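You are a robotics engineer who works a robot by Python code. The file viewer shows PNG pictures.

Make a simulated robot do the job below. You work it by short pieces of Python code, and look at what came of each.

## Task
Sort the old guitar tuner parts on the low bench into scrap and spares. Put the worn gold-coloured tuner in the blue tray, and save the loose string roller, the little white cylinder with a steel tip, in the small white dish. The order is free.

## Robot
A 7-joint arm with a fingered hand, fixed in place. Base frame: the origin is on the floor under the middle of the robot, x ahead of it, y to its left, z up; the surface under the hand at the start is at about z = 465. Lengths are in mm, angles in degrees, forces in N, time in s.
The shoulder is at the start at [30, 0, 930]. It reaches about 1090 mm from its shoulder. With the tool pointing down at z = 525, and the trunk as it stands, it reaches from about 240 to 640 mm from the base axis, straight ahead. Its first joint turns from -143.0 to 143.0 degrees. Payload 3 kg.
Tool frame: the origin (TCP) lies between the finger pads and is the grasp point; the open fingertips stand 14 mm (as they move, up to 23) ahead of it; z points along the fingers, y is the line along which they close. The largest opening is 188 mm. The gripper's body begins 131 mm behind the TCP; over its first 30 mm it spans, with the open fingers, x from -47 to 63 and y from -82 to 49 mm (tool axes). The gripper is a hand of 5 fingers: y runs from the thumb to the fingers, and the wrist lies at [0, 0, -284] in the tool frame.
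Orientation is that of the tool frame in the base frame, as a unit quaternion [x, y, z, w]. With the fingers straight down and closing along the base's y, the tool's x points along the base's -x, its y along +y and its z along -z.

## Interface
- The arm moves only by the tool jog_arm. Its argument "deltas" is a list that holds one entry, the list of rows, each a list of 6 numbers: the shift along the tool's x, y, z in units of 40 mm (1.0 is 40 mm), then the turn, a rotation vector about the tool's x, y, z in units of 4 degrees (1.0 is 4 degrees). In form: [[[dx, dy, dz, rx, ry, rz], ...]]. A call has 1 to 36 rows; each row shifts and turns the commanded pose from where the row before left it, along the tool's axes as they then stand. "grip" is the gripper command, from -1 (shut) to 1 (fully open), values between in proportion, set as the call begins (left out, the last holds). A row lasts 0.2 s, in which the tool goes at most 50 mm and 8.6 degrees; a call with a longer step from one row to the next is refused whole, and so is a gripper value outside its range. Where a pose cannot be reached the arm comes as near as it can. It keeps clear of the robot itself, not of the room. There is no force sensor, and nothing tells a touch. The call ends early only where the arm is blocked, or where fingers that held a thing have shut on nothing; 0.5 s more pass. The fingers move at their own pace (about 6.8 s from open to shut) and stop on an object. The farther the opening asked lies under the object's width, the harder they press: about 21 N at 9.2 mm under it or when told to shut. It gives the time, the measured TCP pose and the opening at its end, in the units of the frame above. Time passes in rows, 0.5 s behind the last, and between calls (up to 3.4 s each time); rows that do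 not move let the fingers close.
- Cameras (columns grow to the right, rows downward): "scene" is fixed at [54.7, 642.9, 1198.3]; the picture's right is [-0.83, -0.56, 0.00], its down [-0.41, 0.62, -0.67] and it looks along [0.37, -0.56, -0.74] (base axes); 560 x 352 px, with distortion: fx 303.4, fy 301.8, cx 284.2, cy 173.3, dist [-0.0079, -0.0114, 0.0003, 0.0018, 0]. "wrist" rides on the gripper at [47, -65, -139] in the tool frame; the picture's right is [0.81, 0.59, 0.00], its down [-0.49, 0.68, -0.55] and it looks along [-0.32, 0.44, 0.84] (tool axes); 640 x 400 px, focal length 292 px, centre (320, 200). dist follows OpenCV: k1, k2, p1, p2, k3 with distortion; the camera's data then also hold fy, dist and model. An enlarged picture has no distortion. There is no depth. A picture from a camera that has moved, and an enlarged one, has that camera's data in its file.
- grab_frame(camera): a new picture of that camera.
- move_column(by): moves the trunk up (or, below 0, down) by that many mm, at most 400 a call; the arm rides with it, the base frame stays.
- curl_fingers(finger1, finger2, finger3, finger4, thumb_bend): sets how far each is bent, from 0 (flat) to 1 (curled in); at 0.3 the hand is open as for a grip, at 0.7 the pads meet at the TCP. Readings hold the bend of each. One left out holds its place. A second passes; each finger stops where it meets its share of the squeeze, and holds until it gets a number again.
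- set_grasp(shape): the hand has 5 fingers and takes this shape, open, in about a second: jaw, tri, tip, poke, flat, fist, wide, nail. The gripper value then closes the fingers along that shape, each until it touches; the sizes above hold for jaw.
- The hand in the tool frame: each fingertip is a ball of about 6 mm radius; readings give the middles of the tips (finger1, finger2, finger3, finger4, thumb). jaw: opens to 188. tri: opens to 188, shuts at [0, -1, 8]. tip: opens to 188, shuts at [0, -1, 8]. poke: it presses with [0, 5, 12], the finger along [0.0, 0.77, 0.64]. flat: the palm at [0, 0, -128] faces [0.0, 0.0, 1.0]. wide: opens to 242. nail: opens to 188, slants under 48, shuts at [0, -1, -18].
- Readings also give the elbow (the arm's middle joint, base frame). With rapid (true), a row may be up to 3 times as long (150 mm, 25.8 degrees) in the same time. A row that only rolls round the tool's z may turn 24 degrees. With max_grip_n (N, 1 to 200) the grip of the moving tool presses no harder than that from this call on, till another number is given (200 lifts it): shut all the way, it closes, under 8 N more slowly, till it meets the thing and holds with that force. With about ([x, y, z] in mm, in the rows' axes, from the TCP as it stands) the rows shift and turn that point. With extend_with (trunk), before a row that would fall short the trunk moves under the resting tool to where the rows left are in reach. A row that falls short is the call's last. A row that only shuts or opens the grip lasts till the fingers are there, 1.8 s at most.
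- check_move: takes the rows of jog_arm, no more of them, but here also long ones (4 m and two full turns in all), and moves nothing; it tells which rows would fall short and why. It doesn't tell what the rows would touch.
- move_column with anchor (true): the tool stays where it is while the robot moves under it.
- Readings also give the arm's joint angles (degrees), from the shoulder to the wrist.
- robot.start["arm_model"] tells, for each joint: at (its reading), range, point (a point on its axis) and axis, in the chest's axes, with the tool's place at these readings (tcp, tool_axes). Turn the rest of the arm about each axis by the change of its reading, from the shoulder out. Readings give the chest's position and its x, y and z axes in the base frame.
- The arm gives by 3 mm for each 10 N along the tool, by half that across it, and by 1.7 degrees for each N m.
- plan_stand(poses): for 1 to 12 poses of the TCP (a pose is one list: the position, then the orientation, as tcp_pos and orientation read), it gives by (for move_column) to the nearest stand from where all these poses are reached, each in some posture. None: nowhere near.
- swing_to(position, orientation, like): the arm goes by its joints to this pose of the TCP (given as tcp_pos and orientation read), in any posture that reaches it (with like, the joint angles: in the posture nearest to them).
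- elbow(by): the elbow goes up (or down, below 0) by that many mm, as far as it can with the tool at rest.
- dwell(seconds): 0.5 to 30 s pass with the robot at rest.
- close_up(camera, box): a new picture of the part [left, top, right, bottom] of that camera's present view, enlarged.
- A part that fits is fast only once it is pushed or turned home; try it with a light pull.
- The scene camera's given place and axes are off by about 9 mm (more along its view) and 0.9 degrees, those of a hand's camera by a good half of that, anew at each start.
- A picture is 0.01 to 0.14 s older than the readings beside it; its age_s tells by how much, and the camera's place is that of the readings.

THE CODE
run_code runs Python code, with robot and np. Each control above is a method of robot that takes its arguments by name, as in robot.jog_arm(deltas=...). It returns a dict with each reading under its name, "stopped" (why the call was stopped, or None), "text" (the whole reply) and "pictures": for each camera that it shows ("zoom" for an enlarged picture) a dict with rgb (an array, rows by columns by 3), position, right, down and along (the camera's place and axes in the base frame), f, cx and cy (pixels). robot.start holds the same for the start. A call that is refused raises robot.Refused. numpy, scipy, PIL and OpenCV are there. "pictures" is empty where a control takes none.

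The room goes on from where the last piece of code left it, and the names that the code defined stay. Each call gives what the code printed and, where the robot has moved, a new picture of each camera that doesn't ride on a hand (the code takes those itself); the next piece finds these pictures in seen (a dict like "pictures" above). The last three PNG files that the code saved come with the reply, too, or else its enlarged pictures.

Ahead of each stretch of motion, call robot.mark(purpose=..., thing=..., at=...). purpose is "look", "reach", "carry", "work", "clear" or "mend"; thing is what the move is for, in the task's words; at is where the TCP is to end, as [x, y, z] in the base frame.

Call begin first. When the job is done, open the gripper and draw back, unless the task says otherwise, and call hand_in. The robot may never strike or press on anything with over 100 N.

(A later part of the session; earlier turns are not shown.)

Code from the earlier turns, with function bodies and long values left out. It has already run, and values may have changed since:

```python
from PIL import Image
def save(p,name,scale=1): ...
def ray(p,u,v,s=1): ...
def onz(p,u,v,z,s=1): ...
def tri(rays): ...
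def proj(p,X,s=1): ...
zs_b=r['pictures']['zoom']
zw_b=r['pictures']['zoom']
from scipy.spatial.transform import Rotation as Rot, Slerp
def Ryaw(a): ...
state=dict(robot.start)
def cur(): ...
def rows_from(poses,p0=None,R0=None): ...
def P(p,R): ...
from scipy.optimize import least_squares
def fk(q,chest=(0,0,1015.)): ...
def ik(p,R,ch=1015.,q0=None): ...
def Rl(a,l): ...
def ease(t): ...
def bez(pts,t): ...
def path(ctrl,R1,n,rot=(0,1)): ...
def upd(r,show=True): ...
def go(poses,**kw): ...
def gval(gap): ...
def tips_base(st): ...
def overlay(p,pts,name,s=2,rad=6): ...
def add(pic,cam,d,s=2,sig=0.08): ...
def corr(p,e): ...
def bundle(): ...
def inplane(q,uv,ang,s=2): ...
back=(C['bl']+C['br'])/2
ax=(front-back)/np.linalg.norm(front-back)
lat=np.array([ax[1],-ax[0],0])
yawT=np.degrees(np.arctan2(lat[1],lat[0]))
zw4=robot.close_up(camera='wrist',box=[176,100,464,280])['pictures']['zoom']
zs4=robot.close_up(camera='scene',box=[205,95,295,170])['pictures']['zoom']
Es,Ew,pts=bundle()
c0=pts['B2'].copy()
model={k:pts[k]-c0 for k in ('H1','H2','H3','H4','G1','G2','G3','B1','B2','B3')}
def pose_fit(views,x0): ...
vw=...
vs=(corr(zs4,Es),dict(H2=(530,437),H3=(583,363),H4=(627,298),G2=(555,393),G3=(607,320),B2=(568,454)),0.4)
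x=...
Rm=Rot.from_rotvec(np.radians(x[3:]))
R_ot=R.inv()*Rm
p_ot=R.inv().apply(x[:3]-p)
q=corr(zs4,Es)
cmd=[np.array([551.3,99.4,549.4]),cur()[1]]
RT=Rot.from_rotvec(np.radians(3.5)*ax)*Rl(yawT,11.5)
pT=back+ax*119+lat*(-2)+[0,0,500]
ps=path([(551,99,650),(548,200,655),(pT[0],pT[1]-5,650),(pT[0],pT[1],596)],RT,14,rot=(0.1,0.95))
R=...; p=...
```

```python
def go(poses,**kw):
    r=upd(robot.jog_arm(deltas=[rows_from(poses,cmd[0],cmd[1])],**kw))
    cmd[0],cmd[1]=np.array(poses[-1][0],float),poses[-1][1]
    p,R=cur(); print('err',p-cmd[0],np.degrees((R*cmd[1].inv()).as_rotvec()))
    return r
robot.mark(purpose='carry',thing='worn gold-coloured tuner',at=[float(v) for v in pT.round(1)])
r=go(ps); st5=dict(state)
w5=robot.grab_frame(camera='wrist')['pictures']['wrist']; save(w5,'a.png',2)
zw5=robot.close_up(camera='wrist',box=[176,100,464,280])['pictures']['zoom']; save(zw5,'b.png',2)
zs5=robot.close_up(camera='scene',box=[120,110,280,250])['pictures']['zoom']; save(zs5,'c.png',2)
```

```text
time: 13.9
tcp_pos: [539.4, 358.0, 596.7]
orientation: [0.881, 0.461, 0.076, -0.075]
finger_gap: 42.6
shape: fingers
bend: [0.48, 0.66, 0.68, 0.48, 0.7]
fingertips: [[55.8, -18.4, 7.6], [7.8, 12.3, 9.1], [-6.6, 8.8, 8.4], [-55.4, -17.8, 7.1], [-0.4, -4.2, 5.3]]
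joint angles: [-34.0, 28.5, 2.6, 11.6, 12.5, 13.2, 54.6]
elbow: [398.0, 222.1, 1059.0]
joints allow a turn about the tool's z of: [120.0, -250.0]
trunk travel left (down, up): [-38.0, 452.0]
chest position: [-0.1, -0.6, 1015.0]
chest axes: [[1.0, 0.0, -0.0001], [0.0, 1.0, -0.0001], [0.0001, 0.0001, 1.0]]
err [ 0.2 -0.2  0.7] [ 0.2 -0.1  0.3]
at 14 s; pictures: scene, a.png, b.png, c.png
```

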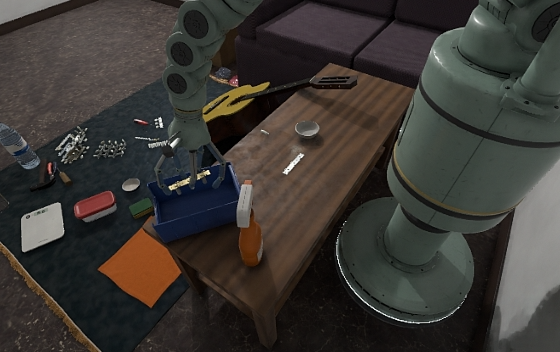

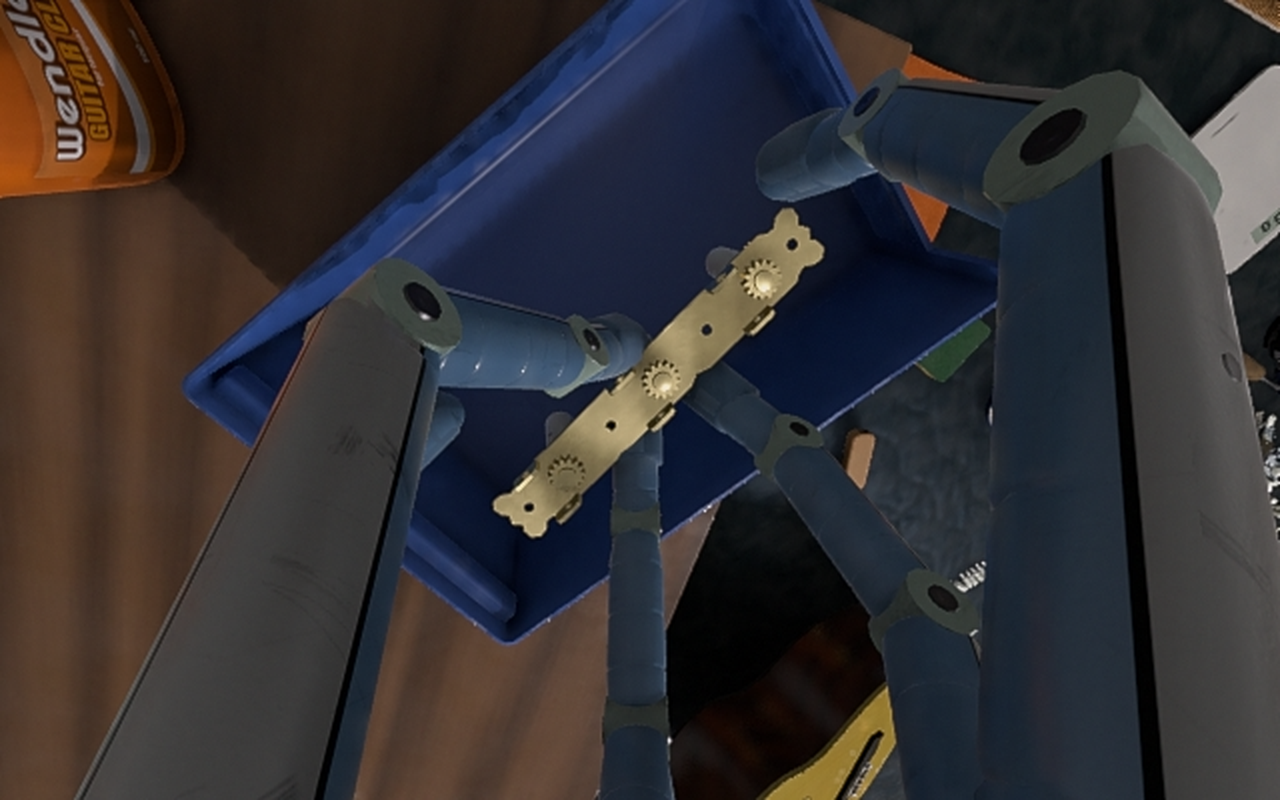

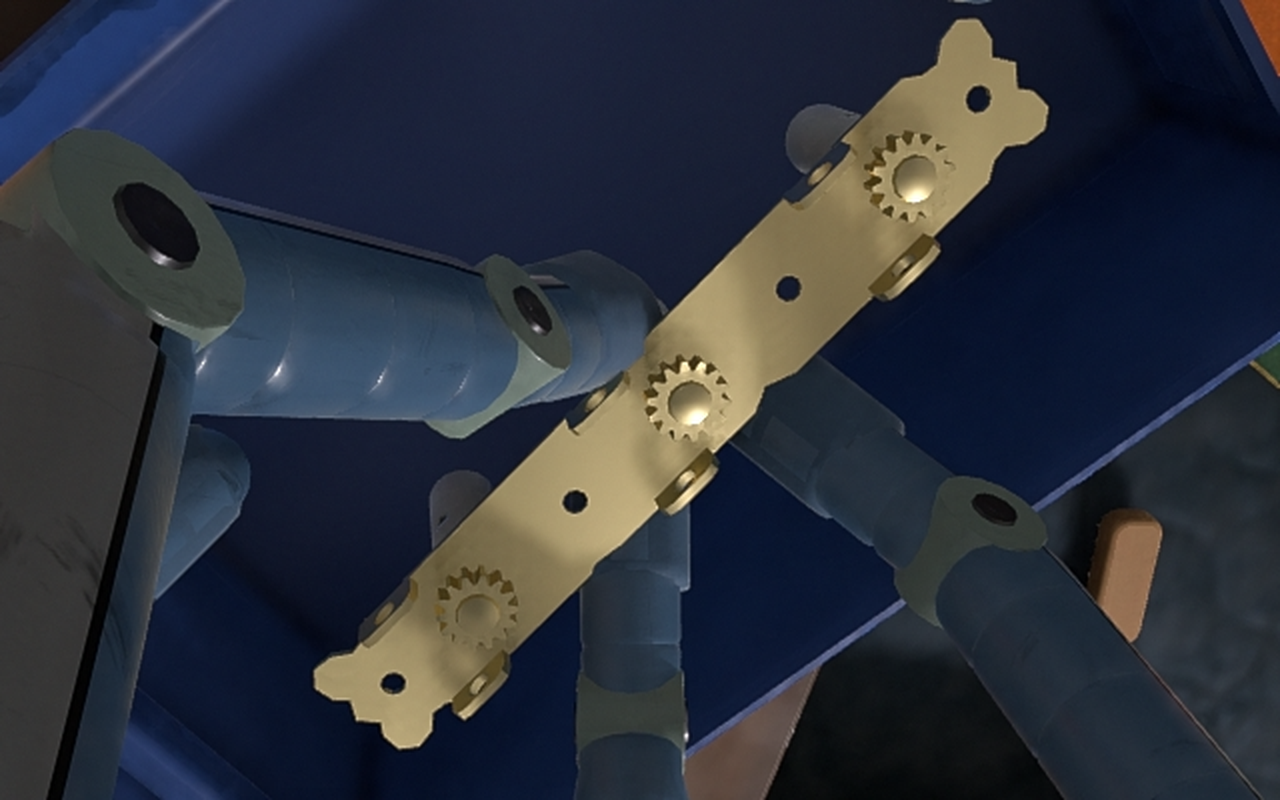

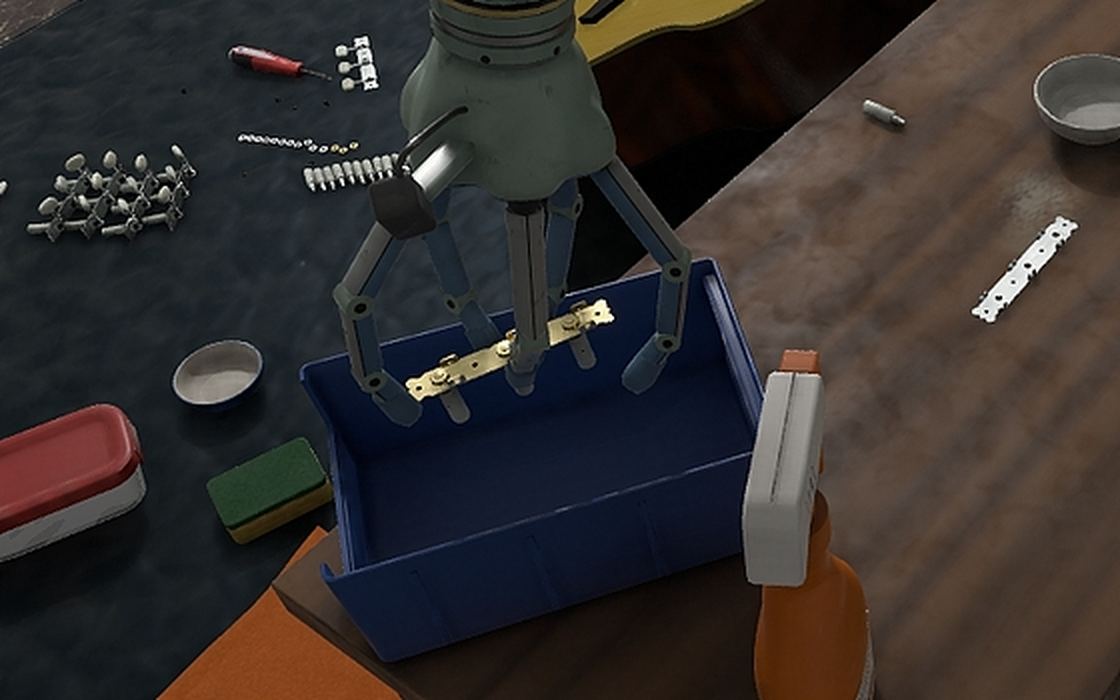

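```python
q5=corr(w5,Ew); qb=corr(zw_b,Ew)
def TC(X): return np.array([(X-back)@ax,(X-back)@lat,X[2]])
for nm,a,b in [('bl',(508,643),(366,147)),('br',(184,388),(899,132)),('lipL',(514,598),(390,166)),('lipR',(236,366),(872,151))]:
    X,e=tri([ray(q5,*a,2),ray(qb,*b,2)]); print(nm,TC(X),e)
for uv in [(720,497),(990,305),(400,185),(610,0),(250,320)]: print(uv,TC(onz(q5,*uv,558,2)))
print('tcp',TC(cur()[0]))
qs=corr(zs5,Es); p,R=cur()
for uv,ang in [((676,271),198),((667,343),198),((357,307),-18),((374,381),-18)]:
    rz=inplane(qs,uv,ang); print(rz, TC(p+R.apply([rz[0]*np.cos(np.radians(ang)),rz[0]*np.sin(np.radians(ang)),rz[1]])))
im=np.clip((w5['rgb']/255.)**0.6*330,0,255).astype('uint8'); Image.fromarray(im).resize((1280,800),Image.LANCZOS).save('a.png')
im=np.clip((zs_b['rgb']/255.)**0.6*400,0,255).astype('uint8'); Image.fromarray(im).resize((1120,700),Image.LANCZOS).save('b.png')
```

```text
bl [  1.7  73.7 556.5] [0.21936502250746667, 0.21936502250743442]
br [  1.6 -72.8 556.6] [0.6508860219022478, 0.6508860219023864]
lipL [ 10.9  68.2 543.4] [1.711110898291225, 1.7111108982912495]
lipR [ 11.  -68.4 544.4] [0.31395690412163585, 0.3139569041215855]
(720, 497) [107.4  74.5 558. ]
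(990, 305) [224.6  74.1 558. ]
(400, 185) [ 95.7 -74.4 558. ]
(610, 0) [171.5 -74.3 558. ]
(250, 320) [ 34.2 -74.  558. ]
tcp [118.9  -1.7 596.7]
[ 78.9 -69.7] [ 31.2 -22.2 651.1]
[ 76.  -20.9] [ 43.8 -24.3 603.9]
[ 76.2 -68.6] [175.9 -20.5 679.9]
[ 73.  -19.8] [182.7 -22.5 631.5]
at 14 s; pictures: a.png, b.png
```

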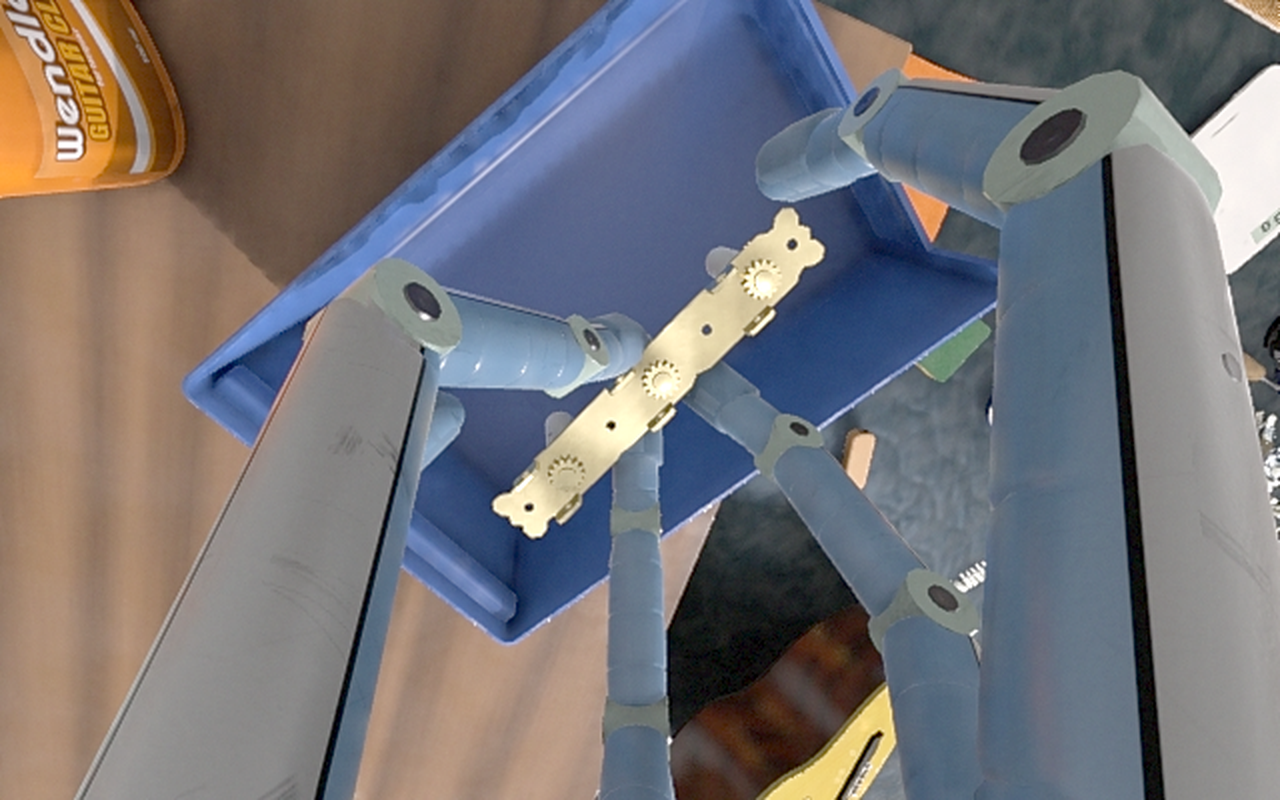

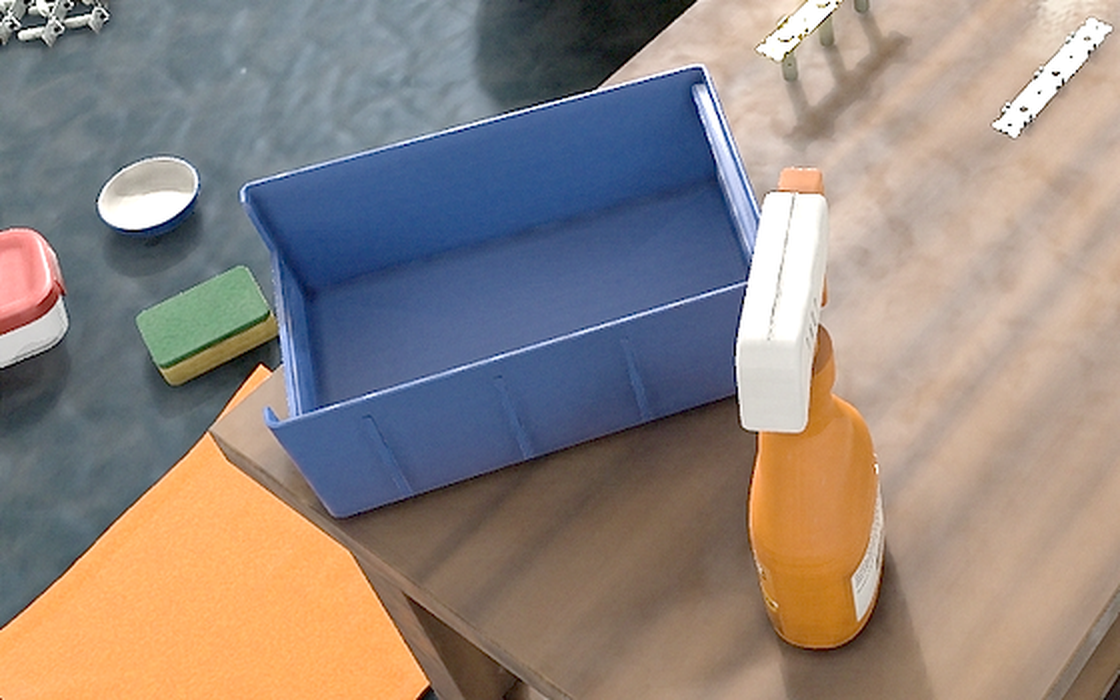

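```python
qsb=corr(zs_b,Es)
def onlat(q,uv,l):
    o,d=ray(q,*uv,2); return TC(o+d*(l-(o-back)@lat)/(d@lat))
for l in (66,68,70): print(l,onlat(qsb,(330,287),l),onlat(qsb,(715,180),l),onlat(q5,(868,255),l))
print('outer bottom',onlat(qsb,(345,517),-71),onlat(qsb,(730,398),-71))
pT[2]=500.5
robot.mark(purpose='carry',thing='worn gold-coloured tuner',at=[float(v) for v in pT.round(1)])
r=go(path([pT],RT,10)); st6=dict(state)
w6=robot.grab_frame(camera='wrist')['pictures']['wrist']
def bright(p,name,g=0.65,k=300):
    im=np.clip((p['rgb']/255.)**g*k,0,255).astype('uint8'); Image.fromarray(im).resize((im.shape[1]*2,im.shape[0]*2),Image.LANCZOS).save(name)
bright(w6,'a.png')
zw6=robot.close_up(camera='wrist',box=[176,100,464,280])['pictures']['zoom']; save(zw6,'b.png',2)
zs6=robot.close_up(camera='scene',box=[135,150,275,275])['pictures']['zoom']; bright(zs6,'c.png')
```

```text
66 [216.3  66.  475.5] [  7.7  66.  474.5] [222.3  66.  481.6]
68 [216.7  68.  473.2] [  7.5  68.  472.2] [223.8  68.  477.4]
70 [217.2  70.  470.9] [  7.3  70.  469.9] [225.2  70.  473.1]
outer bottom [225.7 -71.  468.3] [ 36.1 -71.  466.9]
time: 16.6
tcp_pos: [540.1, 357.9, 502.6]
orientation: [0.881, 0.46, 0.08, -0.075]
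finger_gap: 42.6
shape: fingers
bend: [0.48, 0.66, 0.68, 0.48, 0.7]
fingertips: [[55.8, -18.4, 7.6], [7.8, 12.3, 9.1], [-6.6, 8.8, 8.4], [-55.4, -17.8, 7.1], [-0.4, -4.2, 5.3]]
joint angles: [-33.5, 34.5, 2.0, 7.1, 14.5, 13.2, 54.0]
elbow: [399.8, 220.8, 961.0]
joints allow a turn about the tool's z of: [120.0, -240.0]
trunk travel left (down, up): [-38.0, 452.0]
chest position: [-0.2, -0.6, 1015.0]
chest axes: [[1.0, 0.0, 0.0], [0.0, 1.0, 0.0], [0.0, 0.0, 1.0]]
err [ 0.9 -0.3  2.1] [ 0.4 -0.5  0.2]
at 17 s; pictures: scene, a.png, b.png, c.png
```

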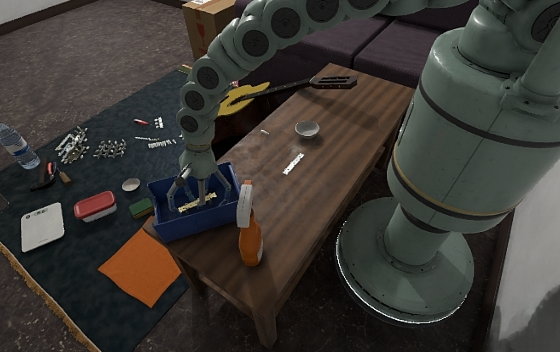

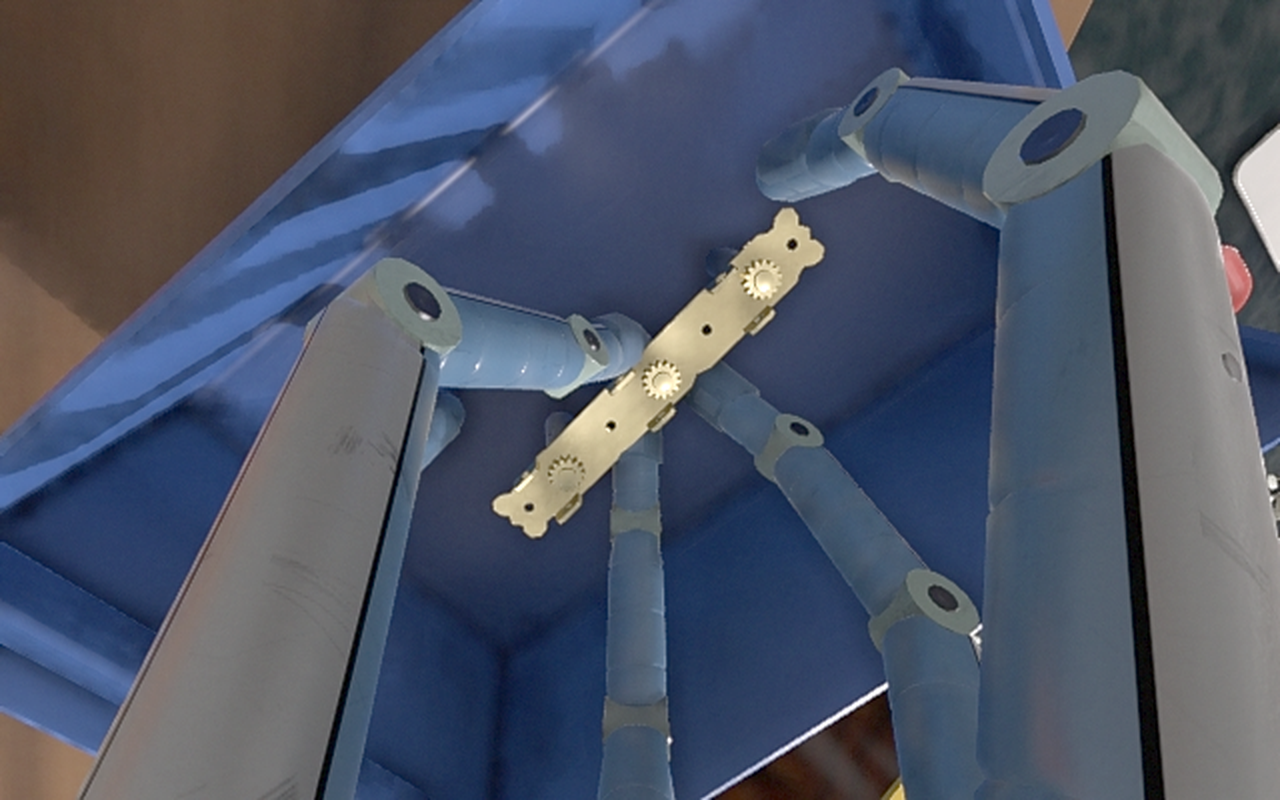

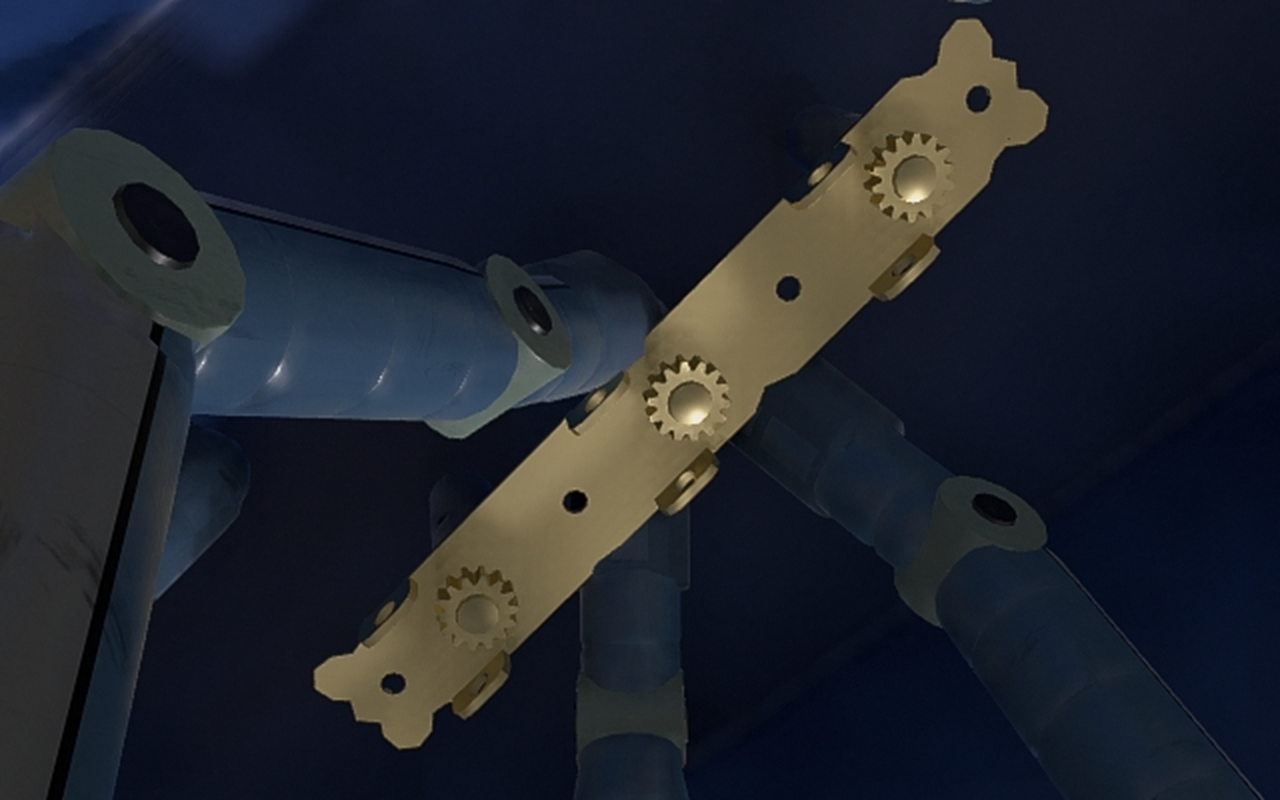

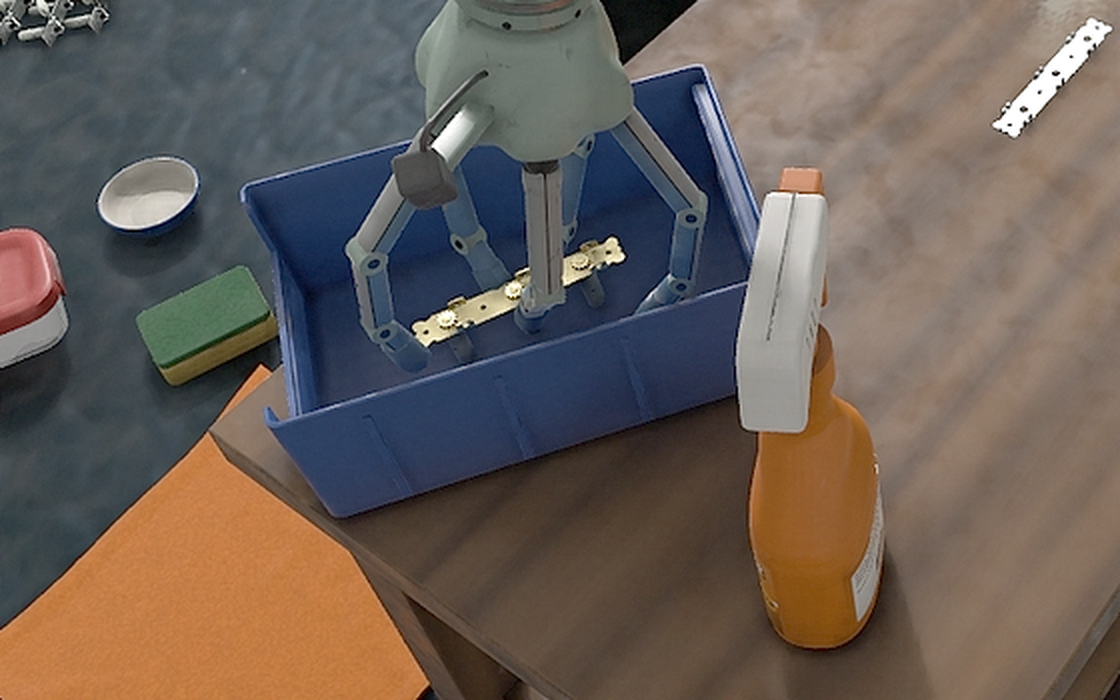

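```python
c=cmd[0].copy()
robot.mark(purpose='carry',thing='worn gold-coloured tuner',at=[539.5,358,498])
r=go([(c-[0,0,2.5],RT),(c-[0,0,4],RT)]); st7=dict(state)
zw7=robot.close_up(camera='wrist',box=[176,100,464,280])['pictures']['zoom']; bright(zw7,'b.png')
zs7=robot.close_up(camera='scene',box=[170,185,234,225])['pictures']['zoom']; bright(zs7,'c.png',0.6,380)
```

```text
time: 17.3
tcp_pos: [538.9, 358.1, 497.8]
orientation: [0.881, 0.46, 0.08, -0.076]
finger_gap: 42.6
shape: fingers
bend: [0.48, 0.66, 0.68, 0.48, 0.7]
fingertips: [[55.8, -18.4, 7.6], [7.8, 11.3, 9.6], [-6.6, 8.8, 8.4], [-55.4, -17.8, 7.1], [-0.4, -4.2, 5.3]]
joint angles: [-33.5, 34.7, 2.0, 6.8, 14.6, 13.3, 54.0]
elbow: [395.0, 221.8, 954.4]
joints allow a turn about the tool's z of: [120.0, -240.0]
trunk travel left (down, up): [-38.0, 452.0]
chest position: [-0.2, -0.6, 1015.1]
chest axes: [[1.0, 0.0, 0.0], [0.0, 1.0, 0.0], [0.0, 0.0, 1.0]]
err [-0.3 -0.1  1.3] [ 0.5 -0.4  0.2]
at 17 s; pictures: scene, b.png, c.png
```

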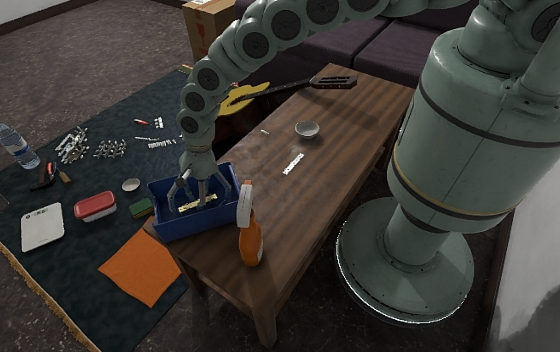

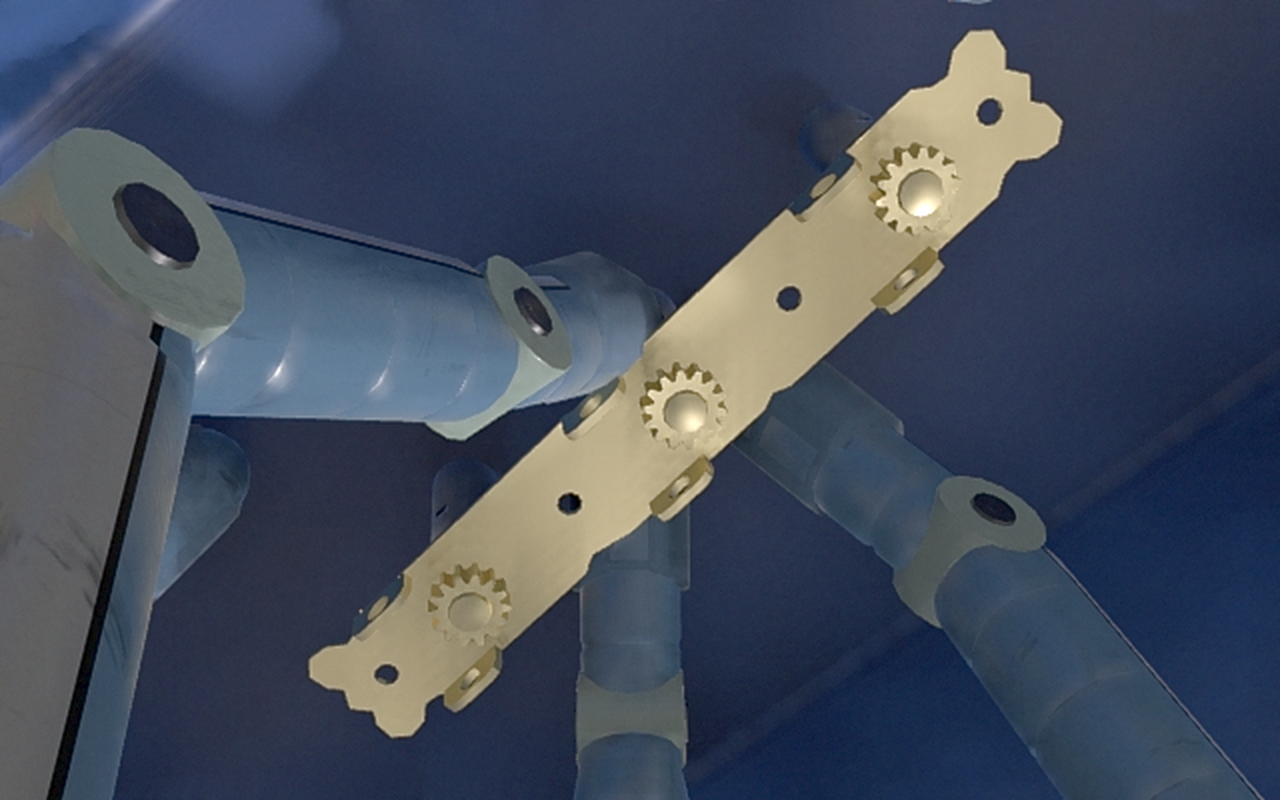

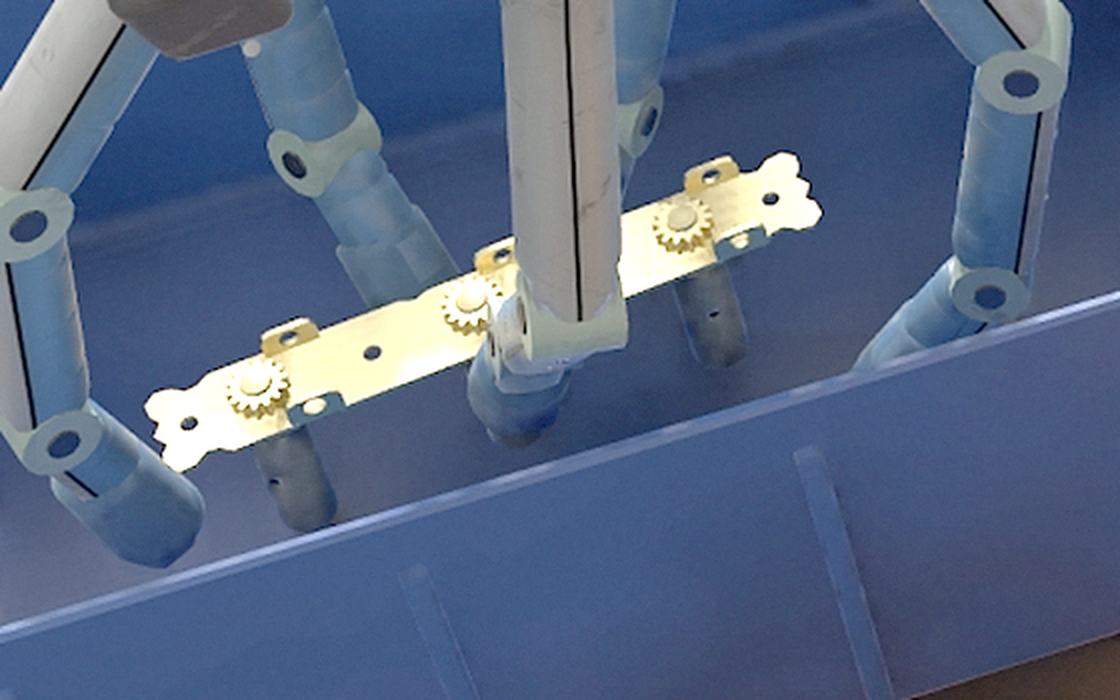

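```python
vw=(corr(zw7,Ew),dict(H1=(989,111),H2=(789,298),H3=(569,503),H4=(385,674),G1=(921,193),G2=(686,412),G3=(470,611),B1=(837,136),B3=(463,488)),1)
x,e=pose_fit([vw],np.r_[545,355,472,0,0,-30]); Rm=Rot.from_rotvec(np.radians(x[3:])); up=Rm.apply([0,0,1])
print(x,e,'tilt along/lat',np.degrees(up@ax),np.degrees(up@lat))
p,R=cur()
for k in ('B1','B3','H1','H2','H3','H4'): X=x[:3]+Rm.apply(model[k]); print(k,TC(X),R.inv().apply(X-p))
if abs(np.degrees(up@lat))<4.5:
    robot.mark(purpose='clear',thing='worn gold-coloured tuner',at=[539,358,498])
    r=upd(robot.curl_fingers(finger1=0.45,finger2=0.605,finger3=0.59,thumb_bend=0.645))
    zw8=robot.close_up(camera='wrist',box=[176,100,464,280])['pictures']['zoom']; bright(zw8,'b.png')
    zs8=robot.close_up(camera='scene',box=[135,150,275,275])['pictures']['zoom']; bright(zs8,'c.png')
```

```text
[545.8 358.9 474.2   0.1   0.1 -29. ] 0.07464330805453206 tilt along/lat -0.029808607197012595 0.09381034905021059
B1 [158.4  -0.8 474.7] [33.8  3.  30.8]
B3 [ 88.4   6.6 474.2] [-34.6  10.1  16.1]
H1 [169.3  -2.2 506. ] [51.1 -0.3  2.6]
H2 [140.    0.9 506. ] [22.6  2.6 -3.7]
H3 [105.4   4.6 506. ] [-11.3   6.2 -11.2]
H4 [ 74.5   7.6 506.6] [-41.3   9.1 -18.5]
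time: 18.6
tcp_pos: [538.9, 358.0, 497.3]
orientation: [0.881, 0.46, 0.08, -0.075]
finger_gap: 46.8
shape: fingers
bend: [0.45, 0.61, 0.62, 0.48, 0.64]
fingertips: [[61.6, -20.5, 8.4], [17.0, 23.0, 8.2], [-14.9, 19.9, 7.0], [-55.4, -17.8, 7.1], [0.1, -20.6, 8.3]]
joint angles: [-33.5, 34.7, 2.0, 6.8, 14.5, 13.3, 54.1]
elbow: [395.0, 221.8, 954.4]
trunk travel left (down, up): [-38.0, 452.0]
chest position: [-0.2, -0.6, 1015.0]
chest axes: [[1.0, 0.0, 0.0], [0.0, 1.0, 0.0], [0.0, 0.0, 1.0]]
at 19 s; pictures: scene, b.png, c.png
```

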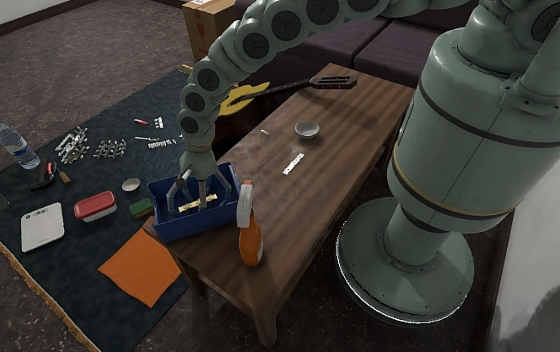

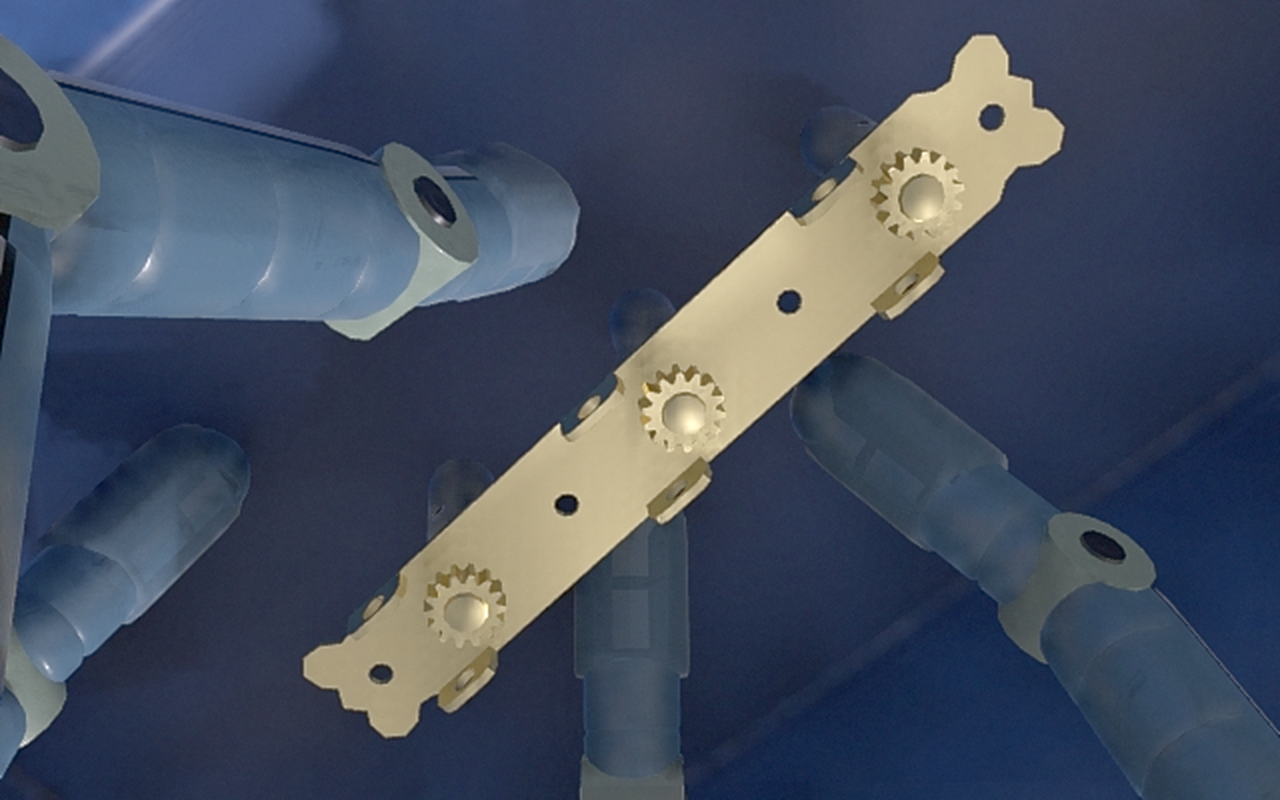

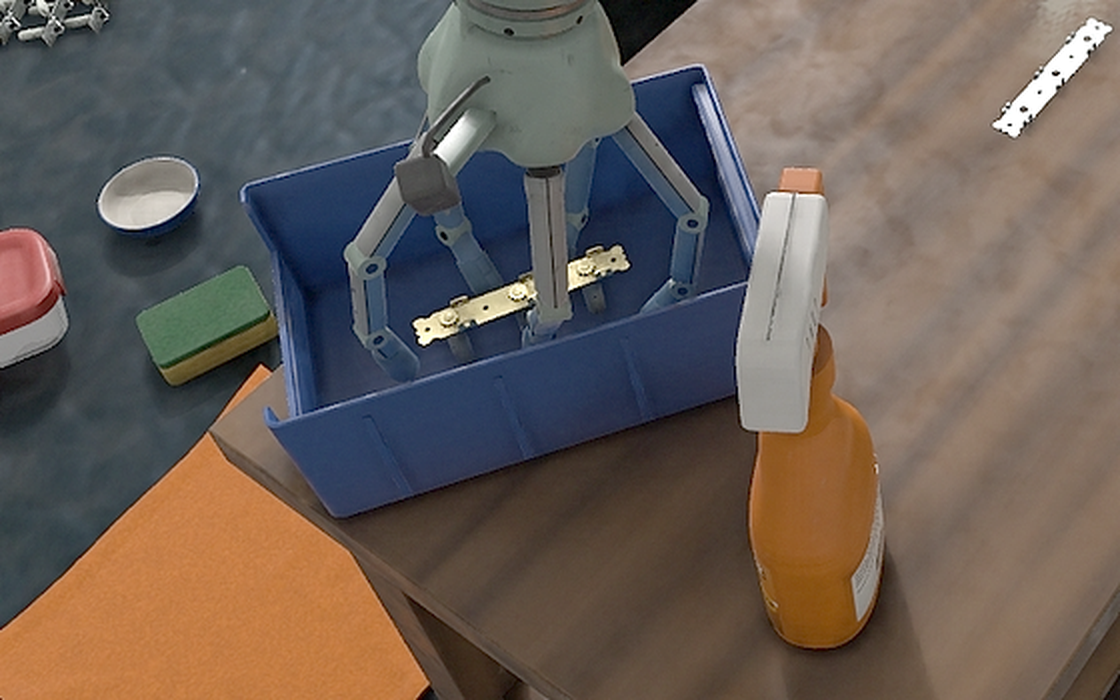

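```python
def poly(wps,R1,n,rad=50,rot=(0,1)):
    P_=[cmd[0].copy()]+[np.array(w,float) for w in wps]; pp=[P_[0]]
    for a,b,c in zip(P_[:-2],P_[1:-1],P_[2:]):
        la,lc=np.linalg.norm(a-b),np.linalg.norm(c-b); s=b+(a-b)*min(rad/la,.5); e=b+(c-b)*min(1.6*rad/lc,.5)
        pp+=[bez([s,b,e],t) for t in np.linspace(0,1,30)]
    pp=np.array(pp+[P_[-1]]); L=np.r_[0,np.cumsum(np.linalg.norm(np.diff(pp,axis=0),axis=1))]
    sl=Slerp([0,1],Rot.concatenate([cmd[1],R1])); out=[]
    for i in range(1,n+1):
        s=ease(i/n)*L[-1]; out.append((np.array([np.interp(s,L,pp[:,j]) for j in range(3)]),sl(ease(float(np.clip((i/n-rot[0])/(rot[1]-rot[0]),0,1))))))
    return out
zc=robot.close_up(camera='wrist',box=[176,100,464,280])['pictures']['zoom']; bright(zc,'b.png')
RR=Rl(-90,-1)
c=cmd[0].copy()
ps=poly([c+lat*2+[0,0,14],c+lat*2+[0,0,128],(575,130,625),(591,-17,590),(591,-17,520)],RR,22,rad=45,rot=(0.33,0.95))
tips=np.array(state['fingertips'])
for p,R in ps:
    T=p+R.apply(tips); print(p,TC(T[3]),T[:,2].min().round())
rw=np.array(rows_from(ps,*cmd)); print(np.linalg.norm(rw[:,:3],axis=1).max()*40,np.linalg.norm(rw[:,3:],axis=1).max()*4)
print(robot.check_move(deltas=[rows_from(ps+[((591,-17,478),RR)],*cmd)])['text'])
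```

```text
[539.6 358.  499.8] [ 66.1 -20.4 482.9] 483.0
[540.3 357.4 509.2] [ 66.1 -19.5 492.3] 492.0
[540.6 357.2 524.2] [ 66.1 -19.1 507.3] 507.0
[540.8 357.1 544.1] [ 66.1 -18.9 527.2] 527.0
[540.8 357.1 568.3] [ 66.1 -18.9 551.5] 551.0
[541.3 354.1 595.9] [ 64.  -16.8 579. ] 579.0
[544.5 332.6 616.9] [ 48.1  -1.9 600. ] 600.0
[549.4 300.4 624.1] [ 24.5  20.  607.3] 607.0
[554.6 265.4 624.7] [ -0.6  42.4 608.4] 608.0
[560.1 229.3 624.8] [-26.2  64.5 609.3] 609.0
[565.6 192.5 624.9] [-51.6  86.1 610.4] 610.0
[571.  155.7 624.3] [-76.3 107.1 611. ] 611.0
[575.7 119.7 620.2] [-100.1  127.   608.2] 608.0
[579.8  85.1 613.9] [-122.3  145.6  603.2] 603.0
[583.4  52.6 606.6] [-142.7  163.   597. ] 597.0
[586.7  22.6 599.4] [-161.   179.4  590.8] 591.0
[589.4  -2.3 587.4] [-175.5  193.1  579.7] 579.0
[590.8 -15.4 567.5] [-181.5  199.8  560.6] 559.0
[591.  -17.  547.7] [-179.5  199.6  541.2] 539.0
[591.  -17.  532.7] [-177.5  198.8  526.5] 523.0
[591.  -17.  523.3] [-176.8  198.6  517.2] 514.0
[591. -17. 520.] [-176.8  198.6  513.9] 511.0
37.19774747333753 6.154359812158382
every row is in reach
fingertips at the last pose, as now bent (base frame): [[654.0, 3.0, 468.0], [609.0, -40.0, 468.0], [577.0, -38.0, 470.0], [536.0, 0.0, 469.0], [592.0, 3.0, 469.0]]
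at 19 s; pictures: scene, b.png
```

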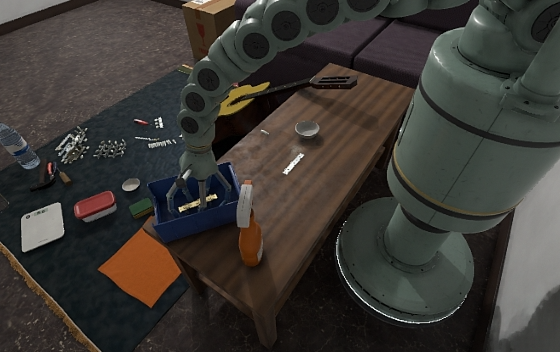

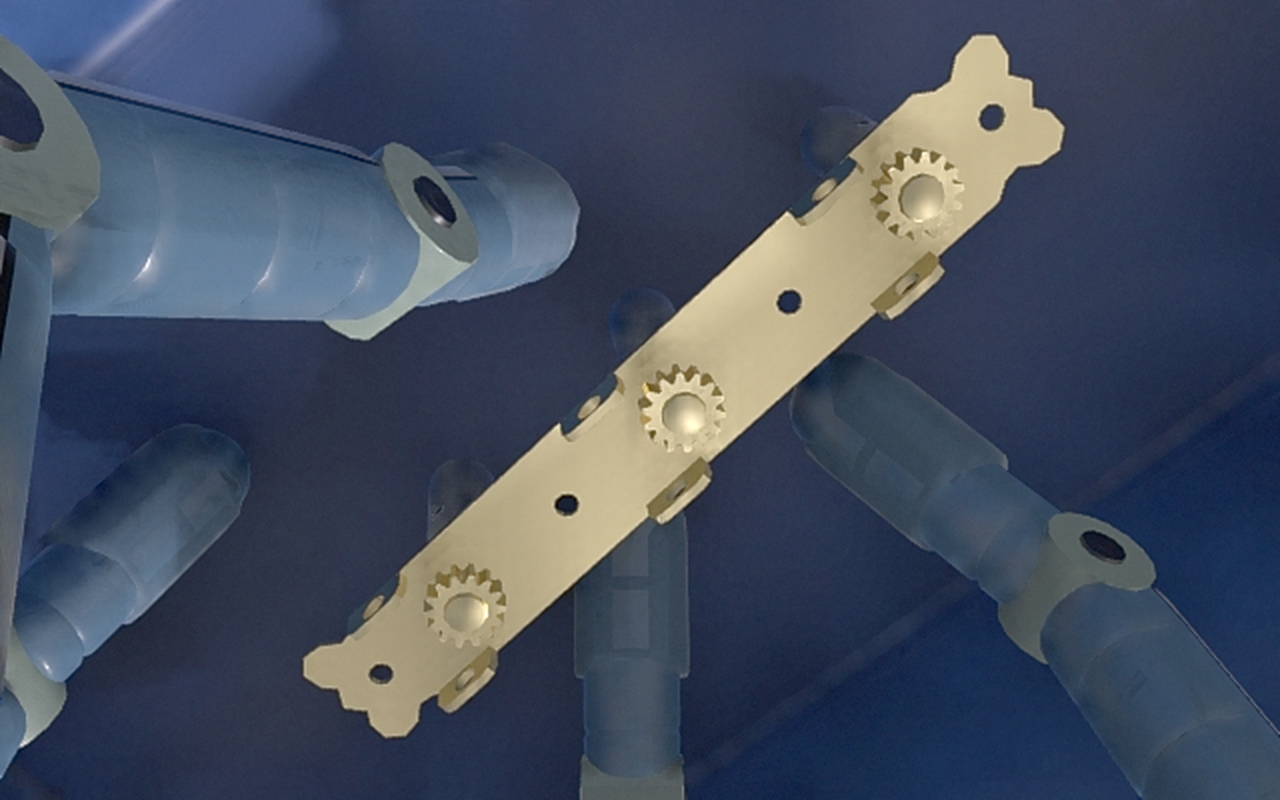

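```python
ps=poly([c+lat*5.5+[0,0,7],c+lat*5.5+[0,0,128],(575,130,625),(591,-17,590),(591,-17,515)],RR,23,rad=45,rot=(0.33,0.95))
for p,R in ps[:4]: print(TC(p))
robot.mark(purpose='reach',thing='loose string roller',at=[591,-17,484])
r=go(ps); st9=dict(state)
w9=robot.grab_frame(camera='wrist')['pictures']['wrist']; save(w9,'a.png',2)
zw9=robot.close_up(camera='wrist',box=[224,95,416,215])['pictures']['zoom']; save(zw9,'b.png',2)
zs9=robot.close_up(camera='scene',box=[135,80,345,250])['pictures']['zoom']; bright(zs9,'c.png',0.8,280)
```

```text
[119.   -0.1 498.9]
[119.    2.1 507.1]
[119.    2.9 521. ]
[119.    3.4 539.5]
time: 23.8
tcp_pos: [591.3, -17.3, 513.4]
orientation: [1.0, 0.001, -0.006, -0.001]
finger_gap: 46.8
shape: fingers
bend: [0.45, 0.6, 0.59, 0.48, 0.64]
fingertips: [[61.6, -20.5, 8.4], [17.0, 23.5, 8.0], [-19.4, 26.1, 9.0], [-55.4, -17.8, 7.1], [0.1, -20.6, 8.3]]
joint angles: [-17.0, 34.1, 12.5, 6.7, 6.4, 17.7, 78.4]
elbow: [451.9, 7.3, 974.8]
joints allow a turn about the tool's z of: [100.0, -270.0]
trunk travel left (down, up): [-38.0, 452.0]
chest position: [-0.6, -0.4, 1015.6]
chest axes: [[1.0, 0.0, 0.0], [0.0, 1.0, 0.0], [0.0, 0.0, 1.0]]
err [ 0.3 -0.3 -1.6] [ 0.1 -0.3  0.1]
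at 24 s; pictures: scene, a.png, b.png, c.png
```

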